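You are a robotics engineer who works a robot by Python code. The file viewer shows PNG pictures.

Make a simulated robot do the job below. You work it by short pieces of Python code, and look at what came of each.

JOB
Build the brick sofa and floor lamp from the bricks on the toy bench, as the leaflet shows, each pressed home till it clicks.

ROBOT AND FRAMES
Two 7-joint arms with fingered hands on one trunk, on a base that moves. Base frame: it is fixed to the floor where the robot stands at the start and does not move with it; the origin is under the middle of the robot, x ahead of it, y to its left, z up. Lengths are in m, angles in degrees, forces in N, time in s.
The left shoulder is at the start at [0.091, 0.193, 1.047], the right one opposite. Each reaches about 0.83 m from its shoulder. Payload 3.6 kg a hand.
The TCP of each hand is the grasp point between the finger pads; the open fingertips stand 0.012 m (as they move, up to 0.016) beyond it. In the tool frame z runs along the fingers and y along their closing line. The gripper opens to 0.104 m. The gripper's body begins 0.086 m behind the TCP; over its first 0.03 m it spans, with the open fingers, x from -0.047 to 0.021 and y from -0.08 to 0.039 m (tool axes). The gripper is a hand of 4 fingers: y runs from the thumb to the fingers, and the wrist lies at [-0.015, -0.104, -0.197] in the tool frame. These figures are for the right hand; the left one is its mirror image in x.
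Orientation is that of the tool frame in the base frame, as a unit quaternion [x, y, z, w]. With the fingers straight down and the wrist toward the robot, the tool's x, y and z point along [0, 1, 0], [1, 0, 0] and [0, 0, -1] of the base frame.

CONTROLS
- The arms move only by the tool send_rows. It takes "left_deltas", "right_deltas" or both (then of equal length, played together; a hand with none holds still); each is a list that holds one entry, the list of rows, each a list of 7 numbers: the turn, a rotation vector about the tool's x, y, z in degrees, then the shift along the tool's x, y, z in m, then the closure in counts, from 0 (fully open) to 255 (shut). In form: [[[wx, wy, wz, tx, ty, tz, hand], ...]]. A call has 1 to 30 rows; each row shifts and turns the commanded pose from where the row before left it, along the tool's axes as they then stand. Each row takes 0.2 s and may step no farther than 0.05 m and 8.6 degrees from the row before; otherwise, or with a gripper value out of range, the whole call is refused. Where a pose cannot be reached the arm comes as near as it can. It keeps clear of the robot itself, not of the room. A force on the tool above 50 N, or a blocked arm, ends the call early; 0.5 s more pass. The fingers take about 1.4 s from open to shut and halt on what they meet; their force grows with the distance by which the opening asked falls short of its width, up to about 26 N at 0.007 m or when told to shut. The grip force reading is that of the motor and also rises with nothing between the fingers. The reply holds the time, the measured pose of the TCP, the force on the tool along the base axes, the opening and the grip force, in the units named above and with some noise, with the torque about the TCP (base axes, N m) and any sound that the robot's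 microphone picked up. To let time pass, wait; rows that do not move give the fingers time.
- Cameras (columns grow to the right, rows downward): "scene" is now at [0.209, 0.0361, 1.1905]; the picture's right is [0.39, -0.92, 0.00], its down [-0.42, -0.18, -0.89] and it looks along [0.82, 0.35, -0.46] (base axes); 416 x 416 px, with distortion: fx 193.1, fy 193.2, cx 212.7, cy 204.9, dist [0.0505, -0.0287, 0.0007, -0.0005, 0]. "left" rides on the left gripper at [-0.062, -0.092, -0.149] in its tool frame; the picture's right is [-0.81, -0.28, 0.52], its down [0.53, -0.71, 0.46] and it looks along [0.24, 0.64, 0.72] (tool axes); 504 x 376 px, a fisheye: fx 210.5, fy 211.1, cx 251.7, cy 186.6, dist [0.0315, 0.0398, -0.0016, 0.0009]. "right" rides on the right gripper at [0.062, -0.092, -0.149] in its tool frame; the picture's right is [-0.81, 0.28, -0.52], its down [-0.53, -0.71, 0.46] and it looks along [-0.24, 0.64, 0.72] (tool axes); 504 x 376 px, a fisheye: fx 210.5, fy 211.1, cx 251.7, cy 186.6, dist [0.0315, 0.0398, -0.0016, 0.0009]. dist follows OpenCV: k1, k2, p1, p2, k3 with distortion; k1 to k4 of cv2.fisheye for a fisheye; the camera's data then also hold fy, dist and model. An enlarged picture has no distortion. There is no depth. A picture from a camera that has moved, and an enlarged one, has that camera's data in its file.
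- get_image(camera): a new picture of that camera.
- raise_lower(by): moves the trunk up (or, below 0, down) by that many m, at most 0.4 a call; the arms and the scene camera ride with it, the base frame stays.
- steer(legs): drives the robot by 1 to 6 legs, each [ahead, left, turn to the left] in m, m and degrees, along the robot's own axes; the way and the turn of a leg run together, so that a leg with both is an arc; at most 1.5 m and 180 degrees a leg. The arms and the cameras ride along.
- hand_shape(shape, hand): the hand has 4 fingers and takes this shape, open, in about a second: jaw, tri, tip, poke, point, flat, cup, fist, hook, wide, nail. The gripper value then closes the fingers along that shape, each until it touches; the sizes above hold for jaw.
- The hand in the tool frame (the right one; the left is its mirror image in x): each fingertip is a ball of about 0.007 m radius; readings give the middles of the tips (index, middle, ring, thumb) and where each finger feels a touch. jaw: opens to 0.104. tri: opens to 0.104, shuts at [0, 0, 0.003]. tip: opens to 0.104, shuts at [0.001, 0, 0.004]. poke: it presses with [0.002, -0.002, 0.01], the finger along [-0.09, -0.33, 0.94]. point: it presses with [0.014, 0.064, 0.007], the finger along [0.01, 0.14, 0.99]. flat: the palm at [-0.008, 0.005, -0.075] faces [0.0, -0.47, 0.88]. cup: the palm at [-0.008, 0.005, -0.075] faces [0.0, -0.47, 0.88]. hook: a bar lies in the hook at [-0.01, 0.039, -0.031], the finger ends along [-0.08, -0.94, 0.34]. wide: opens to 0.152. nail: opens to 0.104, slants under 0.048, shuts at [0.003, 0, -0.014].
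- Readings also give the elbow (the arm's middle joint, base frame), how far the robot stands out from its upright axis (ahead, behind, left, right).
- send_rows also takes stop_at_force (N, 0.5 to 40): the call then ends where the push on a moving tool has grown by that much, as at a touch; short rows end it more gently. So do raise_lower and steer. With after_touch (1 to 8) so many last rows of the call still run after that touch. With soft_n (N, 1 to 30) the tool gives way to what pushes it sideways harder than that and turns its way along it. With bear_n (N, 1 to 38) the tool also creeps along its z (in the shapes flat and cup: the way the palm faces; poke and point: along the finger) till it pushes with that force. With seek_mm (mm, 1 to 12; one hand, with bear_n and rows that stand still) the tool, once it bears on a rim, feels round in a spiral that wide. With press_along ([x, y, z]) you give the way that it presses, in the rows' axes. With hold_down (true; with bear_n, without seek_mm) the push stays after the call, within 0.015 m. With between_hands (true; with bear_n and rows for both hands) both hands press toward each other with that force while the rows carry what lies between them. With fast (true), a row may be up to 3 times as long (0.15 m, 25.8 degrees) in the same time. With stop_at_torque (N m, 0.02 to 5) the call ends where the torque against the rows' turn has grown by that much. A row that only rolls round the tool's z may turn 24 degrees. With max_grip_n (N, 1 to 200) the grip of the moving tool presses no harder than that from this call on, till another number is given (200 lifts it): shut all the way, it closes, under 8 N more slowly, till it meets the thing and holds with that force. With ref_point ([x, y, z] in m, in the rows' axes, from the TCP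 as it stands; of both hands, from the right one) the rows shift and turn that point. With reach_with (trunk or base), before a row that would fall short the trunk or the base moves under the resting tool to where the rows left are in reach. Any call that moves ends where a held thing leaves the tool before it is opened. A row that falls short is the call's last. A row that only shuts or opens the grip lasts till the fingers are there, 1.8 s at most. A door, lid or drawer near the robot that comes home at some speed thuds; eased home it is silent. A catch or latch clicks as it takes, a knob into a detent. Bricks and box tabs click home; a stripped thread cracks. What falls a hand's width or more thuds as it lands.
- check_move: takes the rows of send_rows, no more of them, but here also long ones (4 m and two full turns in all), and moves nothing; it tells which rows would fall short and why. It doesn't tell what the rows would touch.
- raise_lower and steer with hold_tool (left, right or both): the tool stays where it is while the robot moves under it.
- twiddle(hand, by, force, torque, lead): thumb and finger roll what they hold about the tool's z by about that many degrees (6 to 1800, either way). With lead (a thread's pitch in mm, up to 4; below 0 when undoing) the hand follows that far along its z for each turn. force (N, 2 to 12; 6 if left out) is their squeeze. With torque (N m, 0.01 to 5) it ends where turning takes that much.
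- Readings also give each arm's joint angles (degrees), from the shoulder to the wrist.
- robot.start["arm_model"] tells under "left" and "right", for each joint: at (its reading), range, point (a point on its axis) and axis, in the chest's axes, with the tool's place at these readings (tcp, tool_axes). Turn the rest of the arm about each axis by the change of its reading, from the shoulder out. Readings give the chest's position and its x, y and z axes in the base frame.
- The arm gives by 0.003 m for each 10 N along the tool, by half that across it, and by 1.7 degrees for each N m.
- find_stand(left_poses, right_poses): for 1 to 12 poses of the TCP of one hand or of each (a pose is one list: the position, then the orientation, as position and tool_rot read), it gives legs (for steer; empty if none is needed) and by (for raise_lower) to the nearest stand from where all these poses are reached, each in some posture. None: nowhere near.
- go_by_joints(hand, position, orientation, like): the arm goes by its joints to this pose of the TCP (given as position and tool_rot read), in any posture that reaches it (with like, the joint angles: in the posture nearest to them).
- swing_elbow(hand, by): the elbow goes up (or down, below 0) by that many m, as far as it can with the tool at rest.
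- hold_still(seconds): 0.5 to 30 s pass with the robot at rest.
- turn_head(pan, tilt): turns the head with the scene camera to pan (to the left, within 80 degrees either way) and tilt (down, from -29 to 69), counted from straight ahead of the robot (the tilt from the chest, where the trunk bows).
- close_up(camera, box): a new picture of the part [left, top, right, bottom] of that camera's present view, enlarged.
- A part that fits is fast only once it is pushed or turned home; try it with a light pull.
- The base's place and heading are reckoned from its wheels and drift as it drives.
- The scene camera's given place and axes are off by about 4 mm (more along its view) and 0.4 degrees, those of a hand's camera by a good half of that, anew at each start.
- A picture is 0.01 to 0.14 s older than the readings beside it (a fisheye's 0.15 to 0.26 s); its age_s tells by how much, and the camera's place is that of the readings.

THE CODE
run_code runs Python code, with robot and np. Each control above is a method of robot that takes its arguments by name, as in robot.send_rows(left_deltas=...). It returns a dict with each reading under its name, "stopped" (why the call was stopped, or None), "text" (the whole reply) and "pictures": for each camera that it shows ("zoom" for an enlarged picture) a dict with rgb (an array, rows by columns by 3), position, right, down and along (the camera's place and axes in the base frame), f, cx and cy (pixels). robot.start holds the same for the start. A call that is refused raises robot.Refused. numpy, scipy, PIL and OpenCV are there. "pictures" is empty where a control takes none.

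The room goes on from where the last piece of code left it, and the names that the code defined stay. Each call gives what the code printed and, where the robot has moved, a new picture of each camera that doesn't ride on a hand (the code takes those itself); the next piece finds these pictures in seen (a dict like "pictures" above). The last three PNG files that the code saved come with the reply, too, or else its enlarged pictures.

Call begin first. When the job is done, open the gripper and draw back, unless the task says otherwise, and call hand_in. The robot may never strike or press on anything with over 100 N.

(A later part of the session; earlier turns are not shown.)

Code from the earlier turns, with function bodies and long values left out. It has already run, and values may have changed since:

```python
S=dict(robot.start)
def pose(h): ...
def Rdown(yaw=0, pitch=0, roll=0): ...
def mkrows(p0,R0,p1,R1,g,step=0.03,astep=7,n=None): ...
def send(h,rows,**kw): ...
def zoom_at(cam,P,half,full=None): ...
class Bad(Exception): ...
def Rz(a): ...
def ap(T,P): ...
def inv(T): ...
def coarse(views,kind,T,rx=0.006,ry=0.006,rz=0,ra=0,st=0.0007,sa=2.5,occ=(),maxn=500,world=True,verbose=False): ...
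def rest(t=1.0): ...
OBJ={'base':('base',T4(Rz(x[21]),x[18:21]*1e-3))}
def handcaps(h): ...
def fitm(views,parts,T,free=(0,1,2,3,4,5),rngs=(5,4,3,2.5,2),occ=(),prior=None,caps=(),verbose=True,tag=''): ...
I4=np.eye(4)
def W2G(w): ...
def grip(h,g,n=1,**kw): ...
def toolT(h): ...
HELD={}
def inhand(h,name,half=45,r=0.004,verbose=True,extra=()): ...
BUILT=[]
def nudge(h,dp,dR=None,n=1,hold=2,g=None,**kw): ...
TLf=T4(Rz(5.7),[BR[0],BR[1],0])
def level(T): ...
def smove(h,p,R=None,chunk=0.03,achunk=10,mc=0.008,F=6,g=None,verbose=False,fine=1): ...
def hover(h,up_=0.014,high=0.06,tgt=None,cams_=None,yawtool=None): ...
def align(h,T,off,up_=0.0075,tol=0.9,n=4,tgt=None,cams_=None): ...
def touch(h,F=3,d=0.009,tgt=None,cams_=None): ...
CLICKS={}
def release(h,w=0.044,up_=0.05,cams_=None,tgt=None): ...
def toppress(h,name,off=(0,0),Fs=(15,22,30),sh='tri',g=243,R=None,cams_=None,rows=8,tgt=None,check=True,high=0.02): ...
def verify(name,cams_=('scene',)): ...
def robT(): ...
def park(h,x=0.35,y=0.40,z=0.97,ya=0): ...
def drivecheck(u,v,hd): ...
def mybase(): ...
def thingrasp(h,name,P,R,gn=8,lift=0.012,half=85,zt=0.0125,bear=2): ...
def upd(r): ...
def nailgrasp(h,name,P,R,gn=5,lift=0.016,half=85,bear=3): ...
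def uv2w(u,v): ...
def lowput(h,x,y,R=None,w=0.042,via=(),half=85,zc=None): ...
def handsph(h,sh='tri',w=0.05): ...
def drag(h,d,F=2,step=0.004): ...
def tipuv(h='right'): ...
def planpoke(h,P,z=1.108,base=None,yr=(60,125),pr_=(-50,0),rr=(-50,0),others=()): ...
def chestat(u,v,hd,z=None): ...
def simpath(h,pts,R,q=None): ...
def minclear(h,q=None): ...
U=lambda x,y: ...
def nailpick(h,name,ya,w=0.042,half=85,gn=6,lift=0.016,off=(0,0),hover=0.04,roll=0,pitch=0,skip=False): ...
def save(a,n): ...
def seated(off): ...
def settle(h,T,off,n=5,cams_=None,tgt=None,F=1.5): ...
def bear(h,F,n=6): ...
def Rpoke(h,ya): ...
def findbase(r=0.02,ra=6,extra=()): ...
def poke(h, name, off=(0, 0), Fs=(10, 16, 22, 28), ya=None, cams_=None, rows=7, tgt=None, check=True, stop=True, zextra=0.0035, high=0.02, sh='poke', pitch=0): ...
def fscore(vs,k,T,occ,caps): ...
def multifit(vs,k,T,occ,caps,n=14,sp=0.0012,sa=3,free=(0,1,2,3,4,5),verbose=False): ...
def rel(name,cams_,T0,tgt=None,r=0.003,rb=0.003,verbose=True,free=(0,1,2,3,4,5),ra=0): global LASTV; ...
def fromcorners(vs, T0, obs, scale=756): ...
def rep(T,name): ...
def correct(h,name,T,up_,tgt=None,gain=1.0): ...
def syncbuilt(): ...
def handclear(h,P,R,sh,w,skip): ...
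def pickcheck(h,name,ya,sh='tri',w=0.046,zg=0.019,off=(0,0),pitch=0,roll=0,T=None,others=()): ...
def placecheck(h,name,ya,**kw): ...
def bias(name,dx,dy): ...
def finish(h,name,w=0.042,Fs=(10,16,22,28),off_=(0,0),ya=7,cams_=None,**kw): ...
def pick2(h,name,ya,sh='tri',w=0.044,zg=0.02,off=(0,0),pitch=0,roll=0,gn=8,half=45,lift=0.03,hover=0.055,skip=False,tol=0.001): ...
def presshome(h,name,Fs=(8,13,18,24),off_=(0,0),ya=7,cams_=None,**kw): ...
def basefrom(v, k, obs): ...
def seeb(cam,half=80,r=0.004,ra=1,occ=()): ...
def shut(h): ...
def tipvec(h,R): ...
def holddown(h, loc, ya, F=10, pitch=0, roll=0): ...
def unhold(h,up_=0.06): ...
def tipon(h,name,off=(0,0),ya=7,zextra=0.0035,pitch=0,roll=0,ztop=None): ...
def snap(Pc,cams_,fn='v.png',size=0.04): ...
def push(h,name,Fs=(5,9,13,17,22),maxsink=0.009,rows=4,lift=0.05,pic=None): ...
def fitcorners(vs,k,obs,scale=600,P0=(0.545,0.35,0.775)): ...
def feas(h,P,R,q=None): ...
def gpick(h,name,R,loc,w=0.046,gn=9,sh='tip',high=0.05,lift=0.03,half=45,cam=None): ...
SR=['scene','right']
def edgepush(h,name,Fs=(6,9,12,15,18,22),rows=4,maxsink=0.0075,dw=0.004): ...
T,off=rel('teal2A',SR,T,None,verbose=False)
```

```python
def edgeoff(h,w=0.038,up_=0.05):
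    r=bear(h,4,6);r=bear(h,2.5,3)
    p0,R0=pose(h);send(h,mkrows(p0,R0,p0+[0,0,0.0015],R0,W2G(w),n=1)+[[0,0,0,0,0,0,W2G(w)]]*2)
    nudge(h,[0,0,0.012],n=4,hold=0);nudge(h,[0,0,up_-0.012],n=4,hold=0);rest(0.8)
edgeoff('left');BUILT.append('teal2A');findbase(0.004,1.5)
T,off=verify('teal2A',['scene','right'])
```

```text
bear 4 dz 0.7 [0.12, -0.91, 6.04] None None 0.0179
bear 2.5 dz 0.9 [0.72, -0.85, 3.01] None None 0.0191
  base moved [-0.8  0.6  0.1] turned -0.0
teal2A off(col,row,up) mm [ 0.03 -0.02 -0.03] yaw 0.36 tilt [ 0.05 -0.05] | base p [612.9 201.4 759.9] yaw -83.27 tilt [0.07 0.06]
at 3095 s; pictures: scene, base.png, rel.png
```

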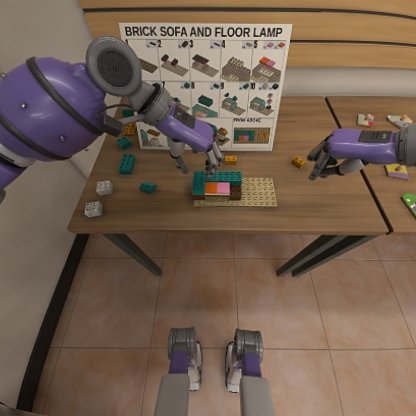

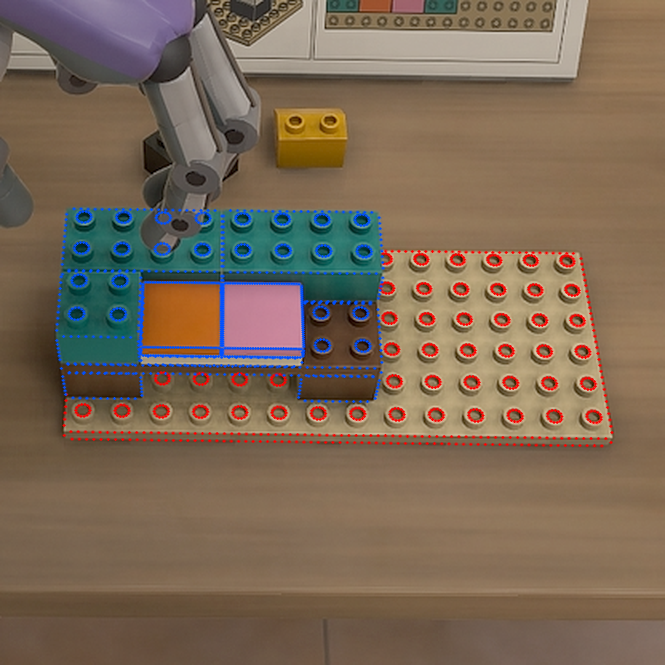

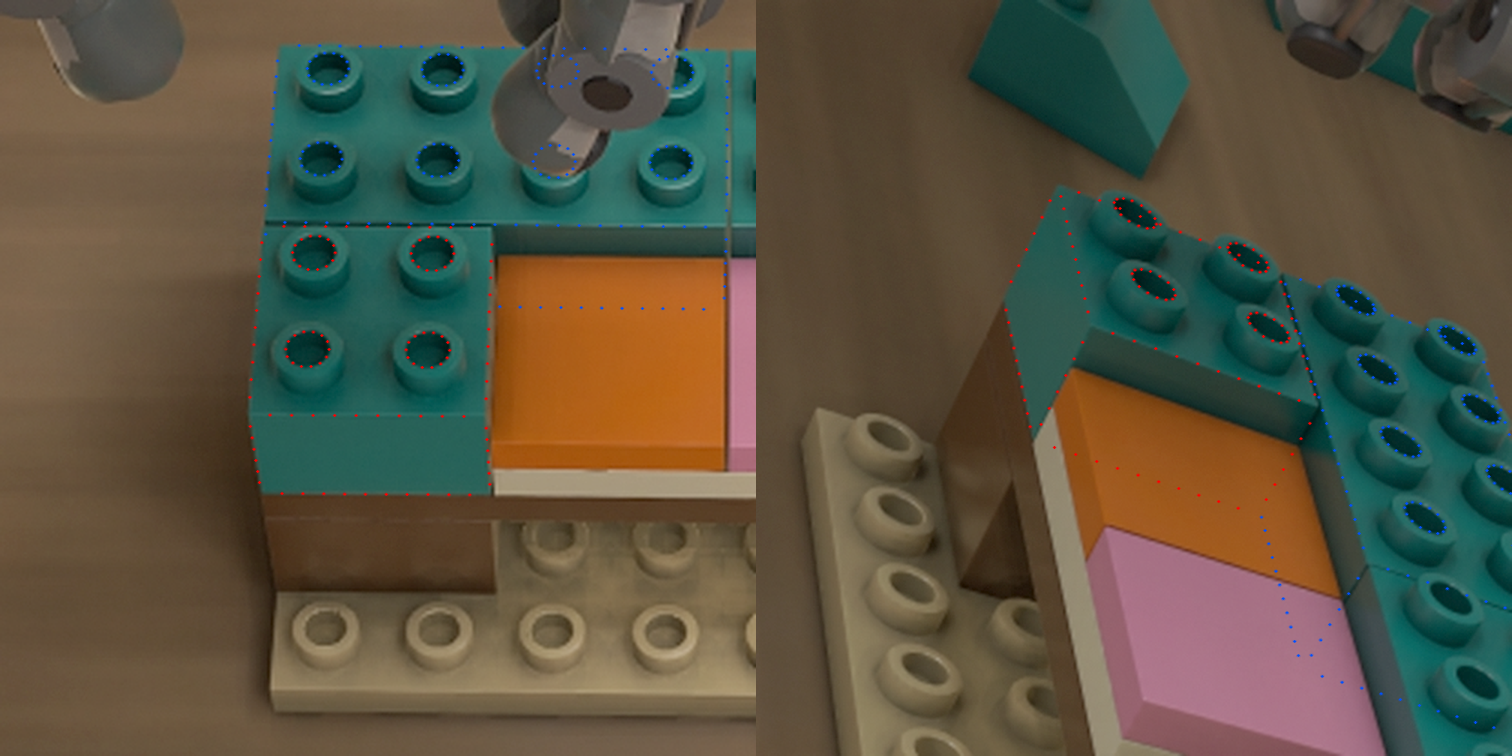

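```python
smove('left',[0.64,0.50,0.87],Rdown(-41,0),chunk=0.07,achunk=18,fine=0)
for ya,pit,ro in((-41,0,0),(-41,-8,0),(-41,0,-6),(49,0,0),(49,0,-10)):
    print(ya,pit,ro,end=' ');pickcheck('left','teal2B',ya,zg=0.02,w=0.042,pitch=pit,roll=ro)
print(ap(inv(TLf),OBJ['teal2B'][1][:3,3]))
```

```text
smove ok; least clearance 108 mm [ 83.  61. -47. 100.  85. -65. -19.]
-41 0 0 teal2B left yaw -41 [(13.1, 'yplate', 32), (44.1, 'tealB', 16), (101.5, 'tslopeB', 33)] ({'board': (3.0, 32), 'wedge': (85.0, 32), 'wall': (230.0, 21), 'table': (8.0, 36)}, np.float64(0.0), array([ 91.,  39., -48.,  48.,  87., -65., -54.]))
-41 -8 0 teal2B left yaw -41 [(14.4, 'yplate', 32), (43.7, 'tealB', 16), (105.7, 'tslopeB', 33)] ({'board': (5.0, 32), 'wedge': (89.0, 32), 'wall': (235.0, 39), 'table': (5.0, 29)}, np.float64(0.0), array([ 86.,  41., -42.,  50.,  93., -61., -59.]))
-41 0 -6 teal2B left yaw -41 [(13.2, 'yplate', 32), (43.9, 'tealB', 18), (97.5, 'tslopeB', 33)] ({'board': (4.0, 32), 'wedge': (87.0, 32), 'wall': (225.0, 21), 'table': (7.0, 43)}, np.float64(0.0), array([ 96.,  33., -47.,  33.,  90., -71., -60.]))
49 0 0 teal2B left yaw 49 [(11.4, 'yplate', 25), (22.8, 'tealB', 16), (94.9, 'tslopeB', 21)] ({'board': (28.0, 27), 'wedge': (75.0, 47), 'wall': (230.0, 32), 'table': (8.0, 36)}, np.float64(0.0), array([ 85.,  36., -52.,  75.,  23., -82.,  71.]))
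49 0 -10 teal2B left yaw 49 [(11.6, 'yplate', 25), (21.4, 'tealB', 16), (98.5, 'tslopeB', 21)] ({'board': (28.0, 29), 'wedge': (101.0, 47), 'wall': (234.0, 32), 'table': (6.0, 43)}, np.float64(0.0), array([ 78.,  39., -44.,  81.,  24., -76.,  74.]))
[0.0165 0.4738 0.7599]
at 3110 s; pictures: scene
```

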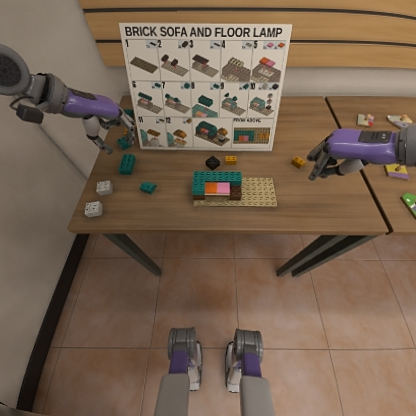

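```python
smove('left',[0.66,0.53,0.86],Rdown(49,0),chunk=0.07,achunk=15,fine=0)
v=pick2('left','teal2B',49,w=0.043,zg=0.0205,off=(0,-0.0025))
```

```text
smove ok; least clearance 87 mm [  84.   48.  -50.  107.   31. -103.   81.]
smove ok; least clearance 50 mm [ 94.  38. -52.  79.  29. -91.  69.]
smove ok; least clearance 33 mm [ 89.  37. -53.  76.  26. -86.  71.]
coarse 0.73 0.0 [ 2.4  0.  -0. ]
  teal2B n [137] med 0.22 inl 0.98 dx [-0.05  0.11 -0.27  0.22]
teal2B p [751.1 569.2 759.7] yaw 48.94 tilt [0. 0.]
smove ok; least clearance 29 mm [ 89.  37. -55.  75.  26. -83.  72.]
coarse 0.61 -0.0 [ 0.  0. -0.]
  teal2B n [127] med 0.25 inl 0.94 dx [-0.24 -0.41  0.14  0.1 ]
teal2B p [751.2 568.7 760.1] yaw 49.04 tilt [0. 0.]
  err [ 0.3 -0.6 -2.3]
coarse 0.61 -0.0 [ 0.   0.8 -0. ]
  teal2B n [120] med 0.25 inl 0.96 dx [-0.01 -0.26 -0.06 -0.07]
teal2B p [750.8 569.1 760. ] yaw 48.97 tilt [0. 0.]
  err [-0.2 -0.2 -0.8]
coarse 0.63 -0.0 [ 0.  -0.8 -0. ]
  teal2B n [119] med 0.29 inl 0.98 dx [-0.09 -0.2   0.01 -0.03]
teal2B p [751.5 568.4 760. ] yaw 48.94 tilt [0. 0.]
  err [ 1.1 -0.1  1.3]
coarse 0.62 -0.0 [ 0.   2.4 -0. ]
  teal2B n [118] med 0.22 inl 0.94 dx [ 0.17 -0.17  0.13  0.02]
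teal2B p [749.9 570.  760.2] yaw 48.96 tilt [0. 0.]
  err [-0.4  2.7 -0.5]
width 0.0278 force 8.2 [[-0.0079, 0.0153, 0.0037], [0.0089, 0.0155, 0.0042], None, [-0.0003, -0.016, 0.0027]] [-0.2, -0.01, 0.75] ['stops so far: 3']
lifted: width 0.0279 [-0.01, -0.08, -0.12] ['stops so far: 3']
coarse 0.56 -2.5 [-1.6  0.  -1.6]
  teal2B n [93] med 0.20 inl 0.97 dx [-0.98  0.    0.71  0.67  1.62  1.23]
teal2B p [749.2 569.1 788.8] yaw 47.70 tilt [1.59 0.73] in tool [ 4.6 -0.8 21.8]
at 3165 s; pictures: scene, look.png
```

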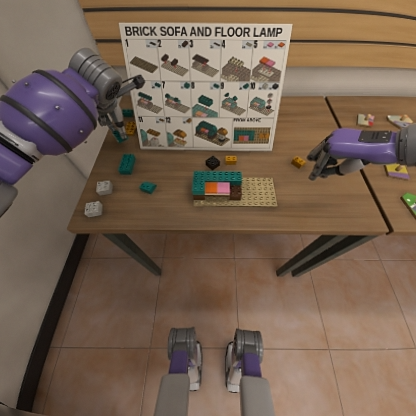

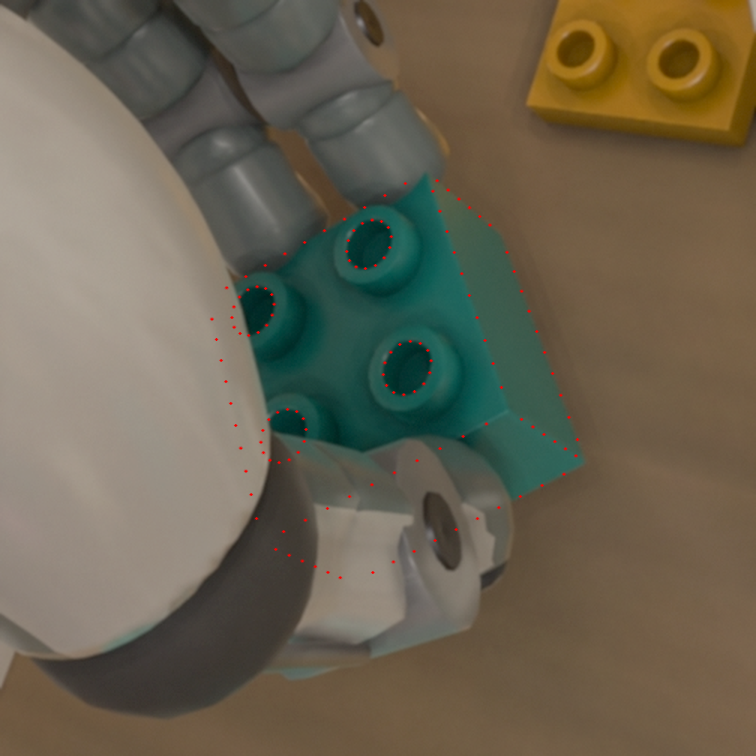

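```python
p0,R0=pose('left')
smove('left',[0.69,0.55,0.835],R0,chunk=0.05,fine=0)
smove('left',[0.65,0.45,0.84],Rdown(-60),chunk=0.05,achunk=15,fine=0)
print(S['left_grip_width'],S.get('left_touch'));rest(0.8);inhand('left','teal2B',45)
tg=bias('teal2B',1.5,-1.8)
T,off=hover('left',up_=0.028,high=0.045,cams_=SR,tgt=tg,yawtool=-83)
T,off=align('left',T,off,up_=0.023,tol=0.9,cams_=SR,tgt=tg,n=3)
```

```text
smove ok; least clearance 52 mm [ 85.  45. -52.  97.  29. -96.  78.]
smove ok; least clearance 54 mm [ 86.  53. -52.  93.  91. -68. -37.]
0.0283 [[-0.0095, 0.0154, 0.0048], [0.0093, 0.0151, 0.0021], None, [0.0003, -0.0173, 0.0028]]
coarse 0.57 0.0 [ 0.8 -2.4  0. ]
  teal2B n [103] med 0.28 inl 0.83 dx [-0.64 -0.88  1.4  -1.29 -1.48  0.14]
teal2B p [649.6 449.8 817.4] yaw -61.18 tilt [0.65 0.21] in tool [ 1.3 -0.7 20.5]
smove ok; least clearance 122 mm [ 93.  26. -64. 103.  79. -72. -22.]
smove ok; least clearance 155 mm [ 91.  26. -64. 102.  79. -70. -23.]
  scene n [603, 1565] med 0.25 inl 0.93 dx [-0.31 -0.08 -0.17 -0.21  0.15  0.12]
  right n [422, 1719] med 0.30 inl 0.92 dx [ 1.58 -1.19  1.57 -0.08  0.1  -0.02]
  teal2B n [124, 66] med 0.38 inl 0.92 dx [ 0.27 -0.11  0.52  0.82  0.18 -0.58]
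teal2B off(col,row,up) mm [-1.36  3.13 28.  ] yaw -0.84 tilt [-0.16 -0.9 ] | base p [613.  201.5 759.8] yaw -83.15 tilt [ 0.29 -0.07]
  asked [-2.73 -1.77 -4.92] got [-3.4 -1.2 -6.2] rot asked [0.05 0.91 0.84] got [0.5  1.07 1.03]
teal2B off(col,row,up) mm [-0.25 -0.83 21.77] yaw 1.30 tilt [-0.8   1.19] | base p [613.  201.5 759.7] yaw -83.14 tilt [ 0.3  -0.07]
at 3225 s; pictures: scene, look.png, rel.png
```

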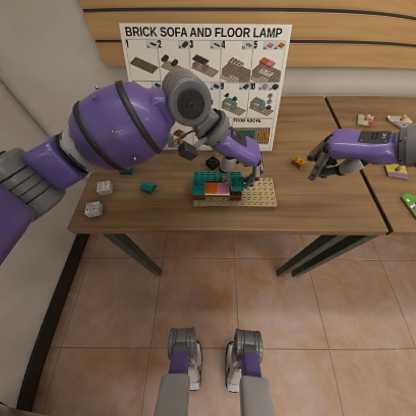

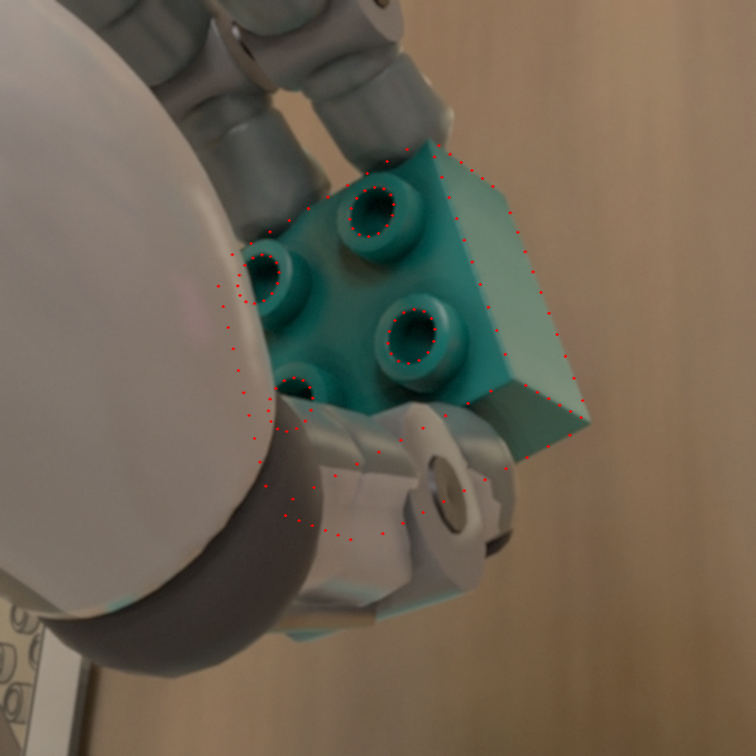

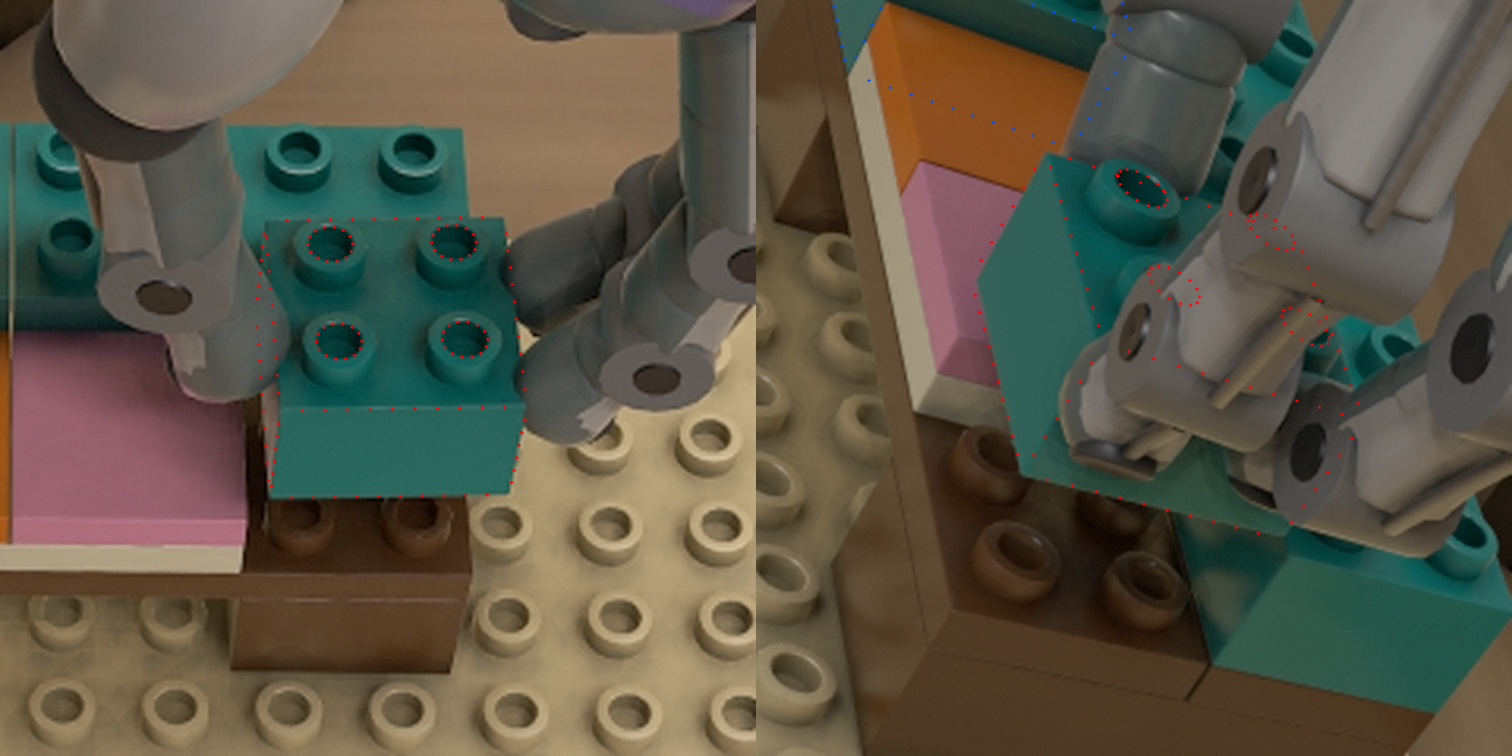

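```python
nudge('left',OBJ['base'][1][:3,0]*0.0003+[0,0,-0.006],Rz(-0.8),n=6,hold=0,stop_at_force=2.5)
T,off=touch('left',F=2,d=0.016,cams_=SR)
if off[2]<5.8: T,off=settle('left',T,off,n=3,cams_=SR,F=1.5)
print(S.get('left_touch'),S['left_grip_width'],HELD['left'][1][:3,3])
```

```text
touch True [-0.23, 0.06, 0.66] None
teal2B off(col,row,up) mm [ 2.16 -2.06  3.88] yaw -0.55 tilt [-0.15  0.09] | base p [612.8 201.6 760.2] yaw -83.16 tilt [ 0.25 -0.04]
  slide [1.41 1.88 0.  ] turn 0.5 [0.02, -0.12, 0.56] None
teal2B off(col,row,up) mm [ 1.   -1.07  3.95] yaw -0.08 tilt [0.09 0.09] | base p [612.9 201.6 759.9] yaw -83.11 tilt [ 0.26 -0.12]
  slide [0.74 0.9  0.  ] turn 0.1 [0.27, -0.35, 1.27] None
teal2B off(col,row,up) mm [-0.11  0.01  3.36] yaw -0.15 tilt [0.12 0.38] | base p [612.5 201.3 760.2] yaw -83.15 tilt [ 0.26 -0.1 ]
[[-0.009, 0.0152, 0.0042], [0.0092, 0.0156, 0.0034], None, [-0.0009, -0.0175, 0.0036]] 0.0274 [0.0035 0.0014 0.0219]
at 3252 s; pictures: scene, rel.png
```

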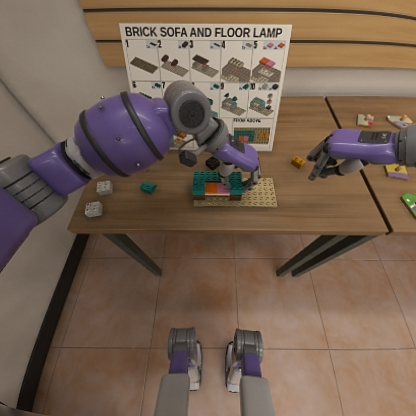

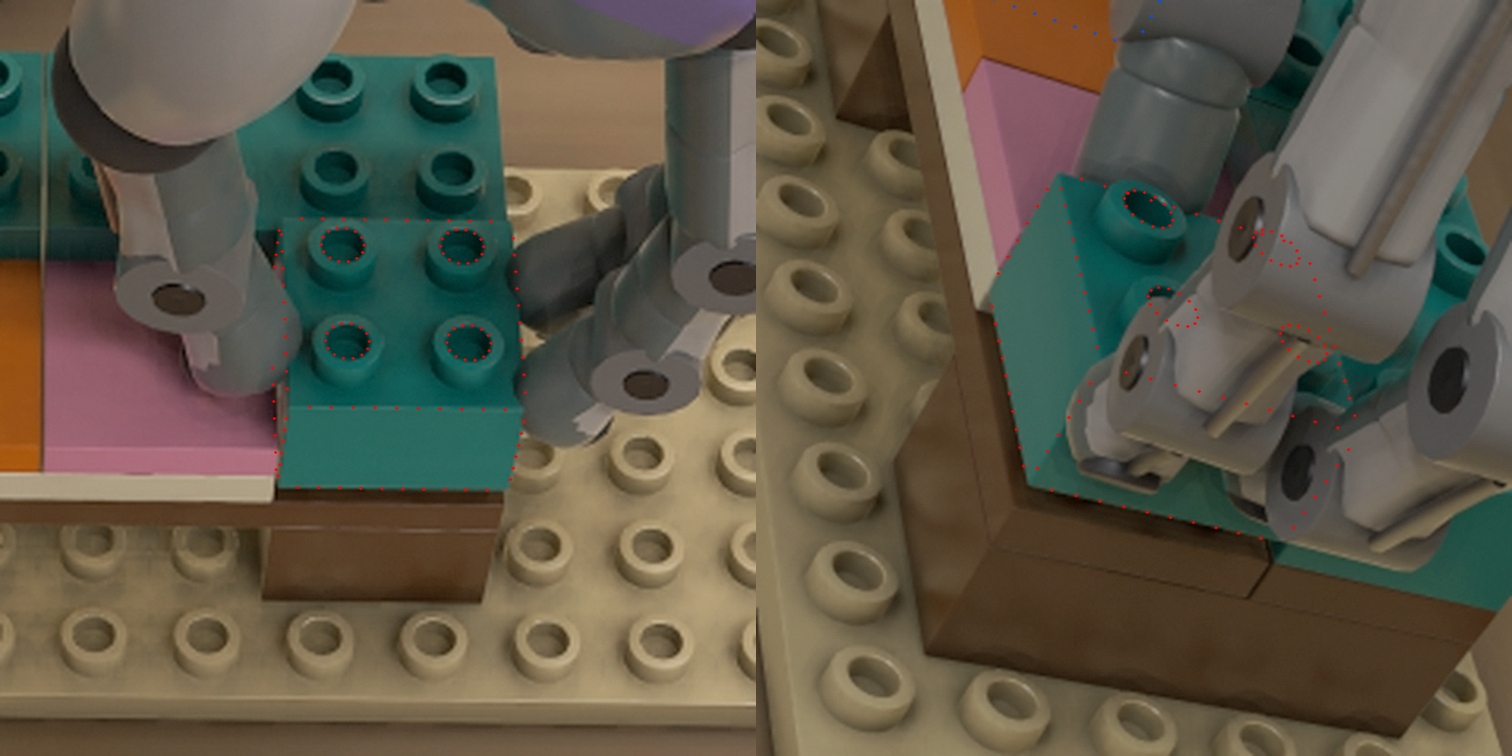

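```python
def edgegrip(h,name,cams_,zt=0.0262,w=0.039,gn=5,xo=0.0,rise=0.0045):
    bear(h,1,2);grip(h,W2G(w));rest(0.5);HELD.pop(h,None)
    nudge(h,[0,0,rise],n=3,hold=1);rest(0.8)
    T,off=rel(name,cams_,OBJ[name][1],None,verbose=False)
    if not seated(off): raise Bad('not seated')
    for i in range(4):
        OBJ[name]=(OBJ[name][0],T);v=zoom_at(h,ap(T,[0,0,0.01]),45);k=OBJ[name][0]
        Tn=coarse([v],k,T,0.004,0.004,0,0,st=0.0007);Tn=fitm([v],[(k,I4)],Tn,free=(0,1,2),caps=handcaps(h),prior=[0,0,2,0,0,0],verbose=False)
        a=ap(inv(toolT(h)),Tn[:3,3]);print('  in tool',(a*1e3).round(1));e=pose(h)[1]@(a-[xo,-0.0003,zt])
        if (np.hypot(*e[:2])<0.0011 and abs(e[2])<0.0008) or i==3: break
        nudge(h,e*0.65,hold=1);rest(0.8)
    grip(h,255,max_grip_n=gn);rest(0.8);print(S[h+'_grip_width'],S[h+'_grasp_force'],S.get(h+'_touch'),S[h+'_mean force'])
    return rel(name,cams_,T,None,verbose=False)
T,off=edgegrip('left','teal2B',SR)
```

```text
bear 1 dz 0.0 [0.54, -0.6, 0.94] None None 0.0274
teal2B off(col,row,up) mm [-0.12 -0.04  3.38] yaw 0.02 tilt [0.37 0.47] | base p [612.8 201.3 759.9] yaw -83.17 tilt [ 0.24 -0.08]
  in tool [ 2.1 -0.2 27.4]
  in tool [ 0.4  1.4 25.8]
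  in tool [-1.5 -1.7 26. ]
  in tool [-0.2  1.  25.7]
0.0279 4.7 [[-0.0097, 0.0141, 0.0052], [0.0089, 0.014, 0.0046], None, [0.0, -0.0166, 0.0073]] [0.25, -0.34, 1.89]
teal2B off(col,row,up) mm [ 0.05 -0.    3.59] yaw -0.07 tilt [-3.11 -0.03] | base p [612.4 202.4 760.1] yaw -83.23 tilt [ 0.26 -0.07]
at 3281 s; pictures: scene, rel.png
```

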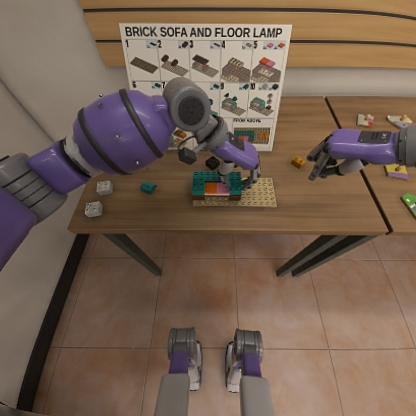

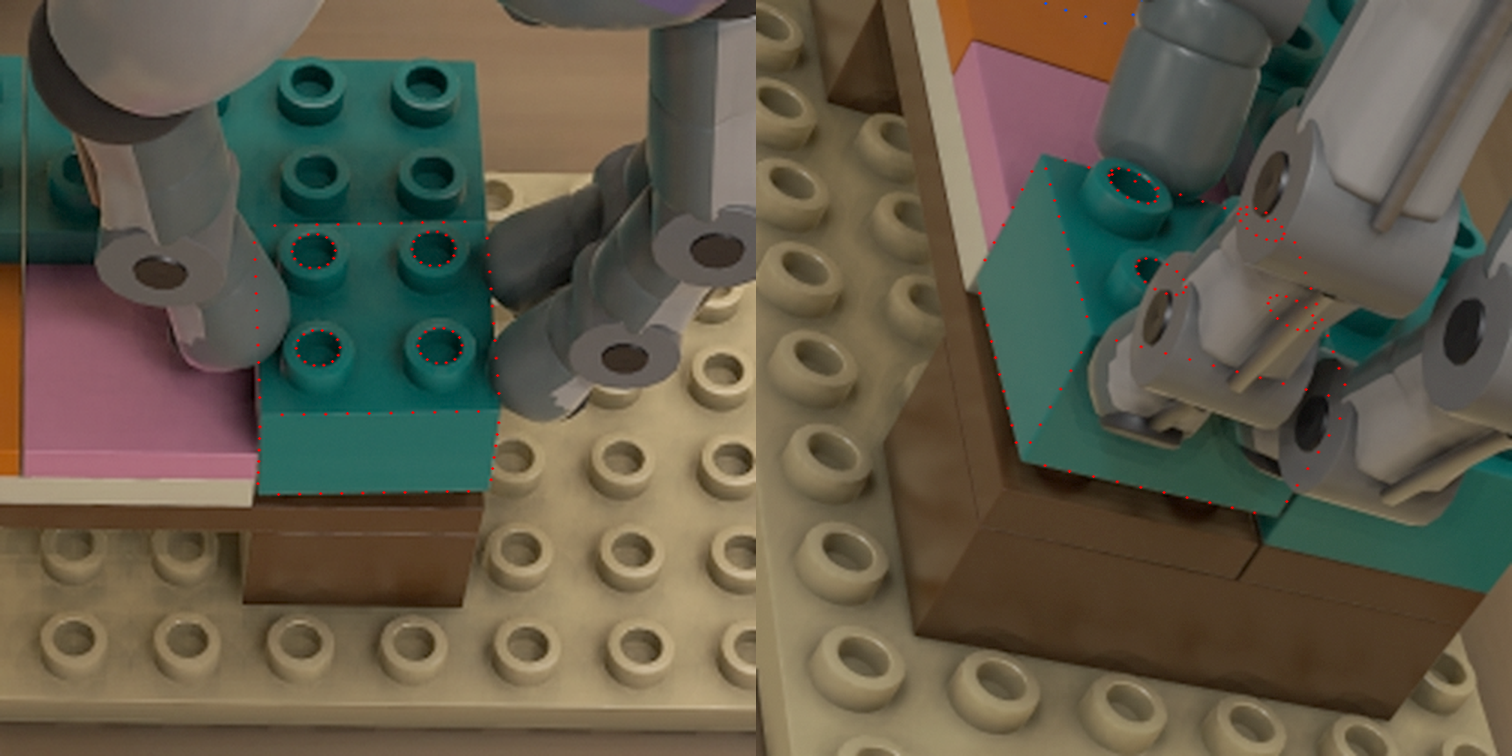

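```python
z0=pose('left')[0][2];grip('left',W2G(0.039));rest(0.5)
nudge('left',[0,0,0.0018],n=1,hold=1);rest(0.8);print((pose('left')[0][2]-z0)*1e3)
T,off=rel('teal2B',SR,T,None,verbose=False);print(ap(inv(toolT('left')),T[:3,3]))
grip('left',255,max_grip_n=5);rest(0.8);print(S['left_grip_width'],S['left_grasp_force'],S.get('left_touch'),S['left_mean force'])
T,off=rel('teal2B',SR,T,None,verbose=False)
```

```text
1.0000000000000009
teal2B off(col,row,up) mm [-0.   -0.01  3.52] yaw -0.02 tilt [-2.87 -0.18] | base p [612.5 202.5 759.9] yaw -83.24 tilt [ 0.27 -0.06]
[0.0017 0.0002 0.0269]
0.0169 5.3 [[-0.0084, 0.0089, 0.0075], [0.0064, 0.0117, 0.0104], None, [0.0003, -0.0157, 0.0078]] [0.36, -1.05, 2.94]
teal2B off(col,row,up) mm [-0.04  0.03  3.15] yaw -0.18 tilt [-1.57 -0.57] | base p [612.2 204.2 759.9] yaw -83.27 tilt [ 0.27 -0.12]
at 3299 s; pictures: scene, rel.png
```

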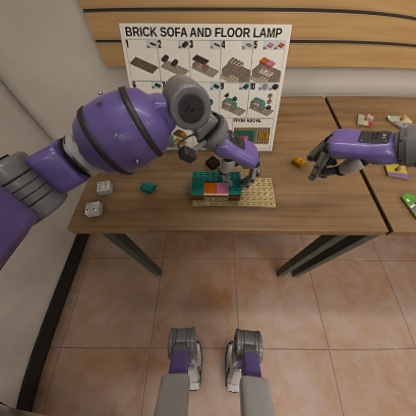

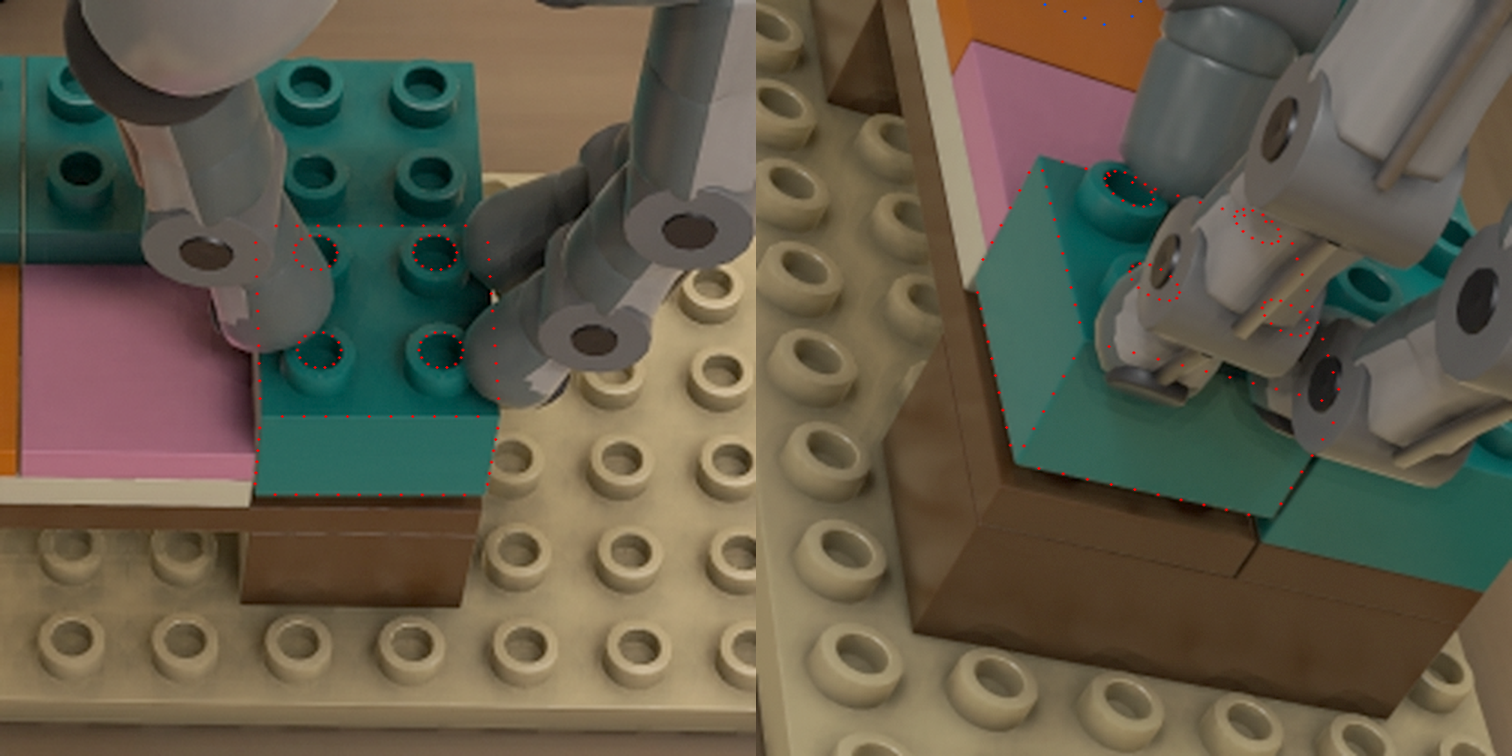

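```python
ok=edgepush('left','teal2B',Fs=(6,9,12,15,18))
T,off=rel('teal2B',SR,T,None,verbose=False)
if ok:
    edgeoff('left');BUILT.append('teal2B');findbase(0.004,1.5);T,off=verify('teal2B',SR)
```

```text
bear 6 dz 0.1 [-0.11, -0.06, 4.91] None None 0.017
      [[-0.0076, 0.0083, 0.0065], [0.0048, 0.0113, 0.0105], None, [0.0011, -0.018, 0.0094]] 4.9
bear 9 dz -0.2 [0.72, -0.58, 7.88] None None 0.0174
      [[-0.008, 0.0085, 0.0069], [0.0048, 0.0117, 0.0097], None, [0.002, -0.0178, 0.0094]] 5.0
bear 12 dz -0.2 [0.92, -0.43, 10.35] None None 0.0175
      [[-0.0082, 0.0088, 0.0074], [0.0052, 0.0106, 0.0102], None, [0.0034, -0.0177, 0.0089]] 4.6
bear 15 dz -2.6 [0.4, -0.76, 12.91] None None 0.0174
      [[-0.0081, 0.0085, 0.007], [0.0052, 0.0115, 0.0098], None, [0.0037, -0.018, 0.008]] 5.1
bear 18 dz -0.2 [0.2, 0.11, 17.23] None None 0.0177
      [[-0.0081, 0.0089, 0.0071], [0.0048, 0.0106, 0.0097], None, [0.0037, -0.02, 0.0103]] 4.5
teal2B off(col,row,up) mm [0.03 0.02 0.35] yaw -0.06 tilt [-2.4   0.38] | base p [611.8 204.2 760.3] yaw -83.36 tilt [ 0.28 -0.03]
at 3311 s; pictures: scene, rel.png
```

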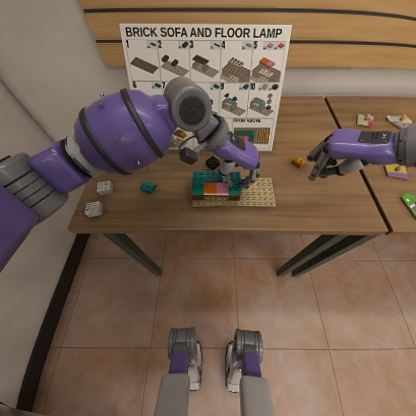

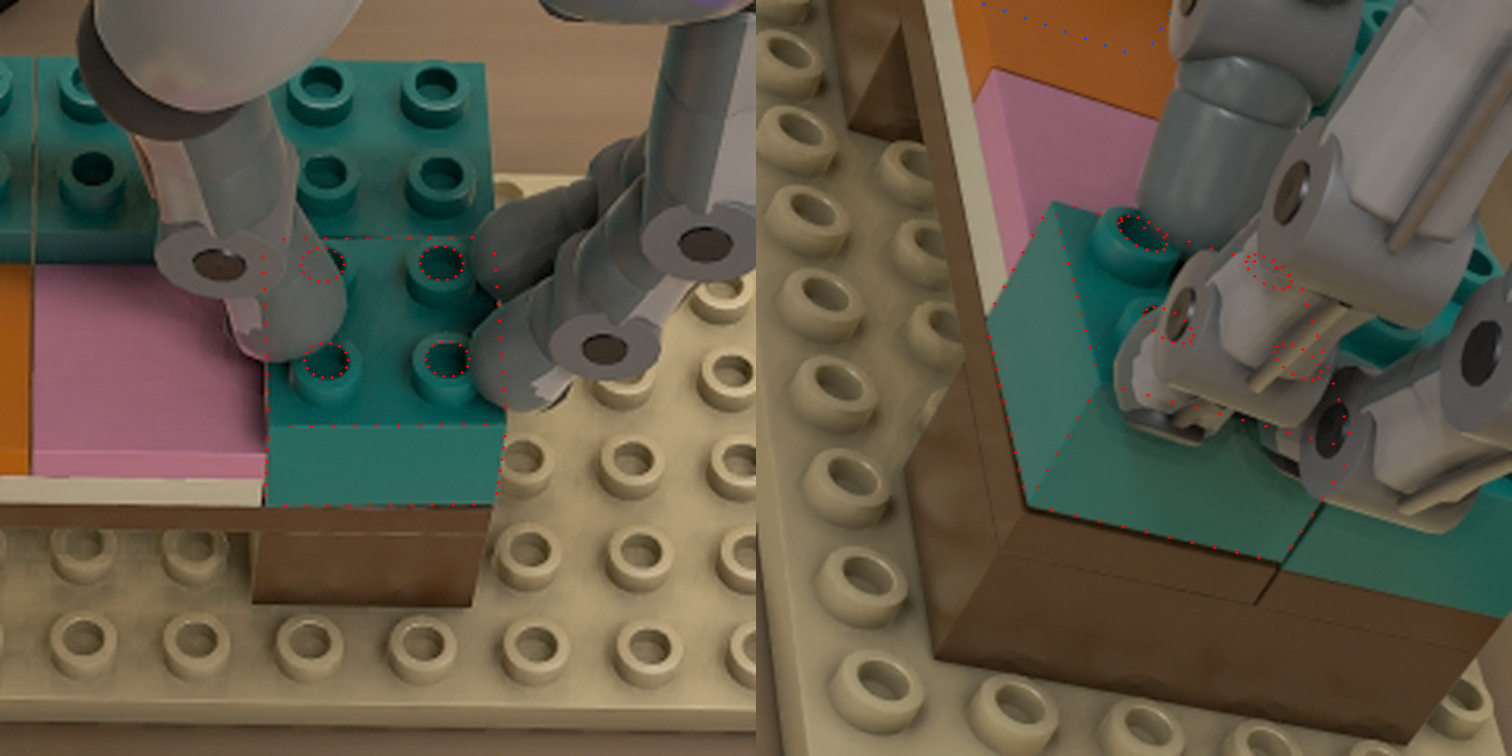

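```python
R0=pose('left')[1];al=[float(v) for v in R0.T@np.array([0,0,-1.])]
print(Rdown(0,10)[:,1])
r=send('left',[[0.7,0,0,0,0,0,255]]*3+[[0,0,0,0,0,0,255]]*2,bear_n=19,press_along=al,ref_point=[0,0,0.009]);print(r.get('heard'),S['left_mean force'],S['left_grip_width'],pose('left')[1][:,1])
ok=bool(r.get('heard'))
if ok: CLICKS.setdefault('teal2B',[]).append((r['heard'],19))
else: ok=edgepush('left','teal2B',Fs=(22,25))
T,off=rel('teal2B',SR,T,None,verbose=False)
if ok:
    edgeoff('left');BUILT.append('teal2B');findbase(0.004,1.5);T,off=verify('teal2B',SR)
```

```text
[ 0.9848  0.     -0.1736]
click [0.39, -1.37, 17.96] 0.0183 [ 0.1515 -0.9878 -0.0359]
teal2B off(col,row,up) mm [-0.12  0.05 -0.24] yaw -0.10 tilt [-0.19  0.52] | base p [612.  204.3 760. ] yaw -83.33 tilt [ 0.25 -0.07]
bear 4 dz 0.4 [0.41, -1.28, 6.79] None None 0.0179
bear 2.5 dz 1.4 [0.38, -1.1, 3.46] None None 0.0172
  base moved [-0.6  2.2 -0.2] turned -0.1
teal2B off(col,row,up) mm [-0.02  0.02 -0.1 ] yaw -0.21 tilt [-0.25 -0.13] | base p [611.1 206.6 759.9] yaw -83.35 tilt [ 0.11 -0.14]
at 3336 s; pictures: scene, base.png, rel.png
```

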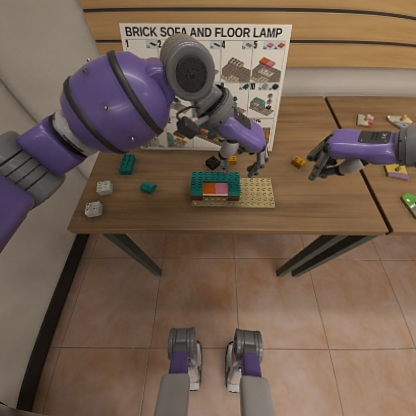

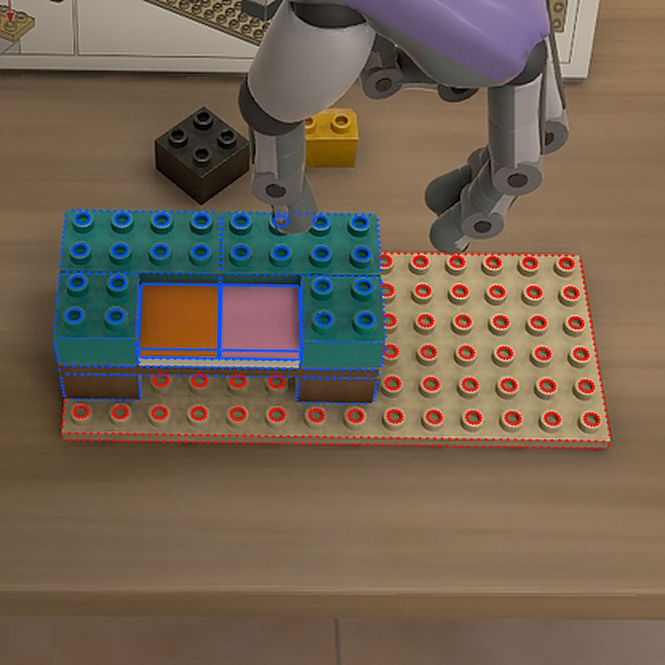

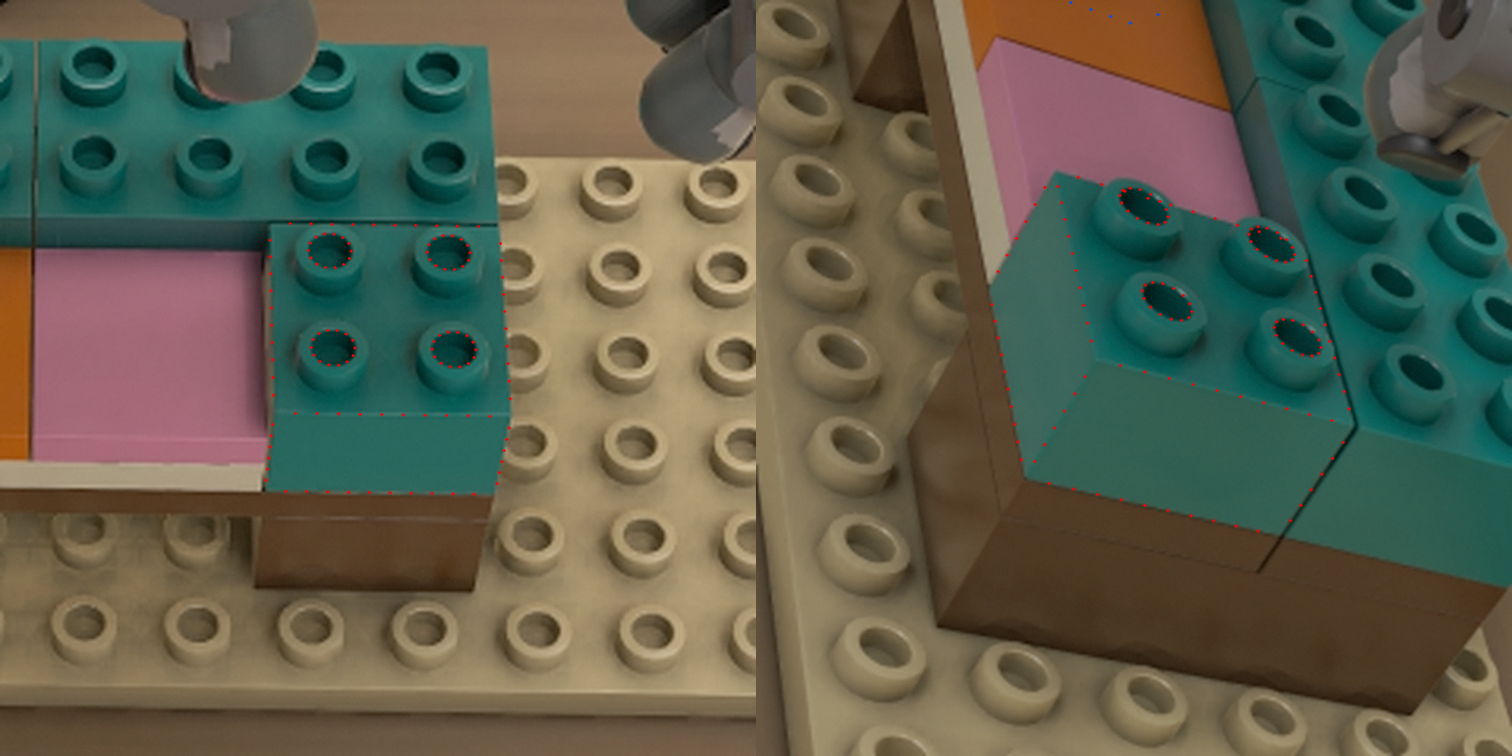

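```python
pickcheck('left','tealB',-83,zg=0.0165,w=0.046);placecheck('left','tealB',7,zg=0.0165,w=0.046)
v=pick2('left','tealB',-83,w=0.046,zg=0.0165,gn=14,half=55,tol=0.0015)
```

```text
tealB left yaw -83 [(48.4, 'tslopeA', 23), (59.7, 'whiteB', 16), (109.9, 'yplate', 35)] ({'board': (56.0, 44), 'wedge': (86.0, 39), 'wall': (305.0, 10), 'table': (4.0, 43)}, np.float64(0.0), array([ 88.,  42., -49.,  57.,  97., -85., -84.]))
tealB left yaw 7 [(9.3, 'tealA', 32), (9.3, 'tealC', 25), (12.4, 'orange', 18)] ({'board': (121.0, 32), 'wedge': (121.0, 32), 'wall': (384.0, 32), 'table': (56.0, 36)}, np.float64(0.0), array([  78.,   20.,  -59.,  116.,   18., -103.,   64.]))
smove ok; least clearance 98 mm [ 96.  46. -50.  64. 101. -92. -75.]
smove ok; least clearance 70 mm [ 91.  44. -50.  60.  99. -88. -81.]
coarse 0.66 0.0 [ 0.8  0.8 -0. ]
  tealB n [237] med 0.28 inl 0.95 dx [ 0.65 -0.68 -2.11  0.04]
tealB p [665.4 527.9 757.8] yaw 7.13 tilt [0. 0.]
smove ok; least clearance 60 mm [ 89.  43. -50.  59.  99. -86. -83.]
coarse 0.55 -0.0 [-2.4 -0.8 -0. ]
  tealB n [192] med 0.32 inl 0.93 dx [-0.19 -0.36 -0.17 -0.14]
tealB p [663.  526.4 759.8] yaw 7.00 tilt [0. 0.]
  err [-1.4  1.3 -3.1]
coarse 0.57 -0.0 [ 1.6 -0.8 -0. ]
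  tealB n [178] med 0.27 inl 0.94 dx [-0.11  0.86  1.62  0.16]
tealB p [664.5 526.7 761.4] yaw 7.16 tilt [0. 0.]
  err [-0.2  1.1  0.6]
width 0.0272 force 13.9 [[-0.0096, 0.0162, 0.004], [0.0092, 0.0159, 0.0038], None, [-0.0001, -0.0158, 0.0022]] [0.13, 0.04, -0.17] ['stops so far: 3']
lifted: width 0.0272 [0.0, -0.21, 0.06] ['stops so far: 3']
coarse 0.50 0.0 [-0.8 -3.2 -1.6]
  tealB n [168] med 0.20 inl 0.97 dx [-0.22  0.25  0.18  1.17  0.36 -0.37]
tealB p [664.  525.2 788.4] yaw 6.79 tilt [ 0.49 -1.12] in tool [-1.1  1.8 16.6]
at 3382 s; pictures: scene, look.png
```

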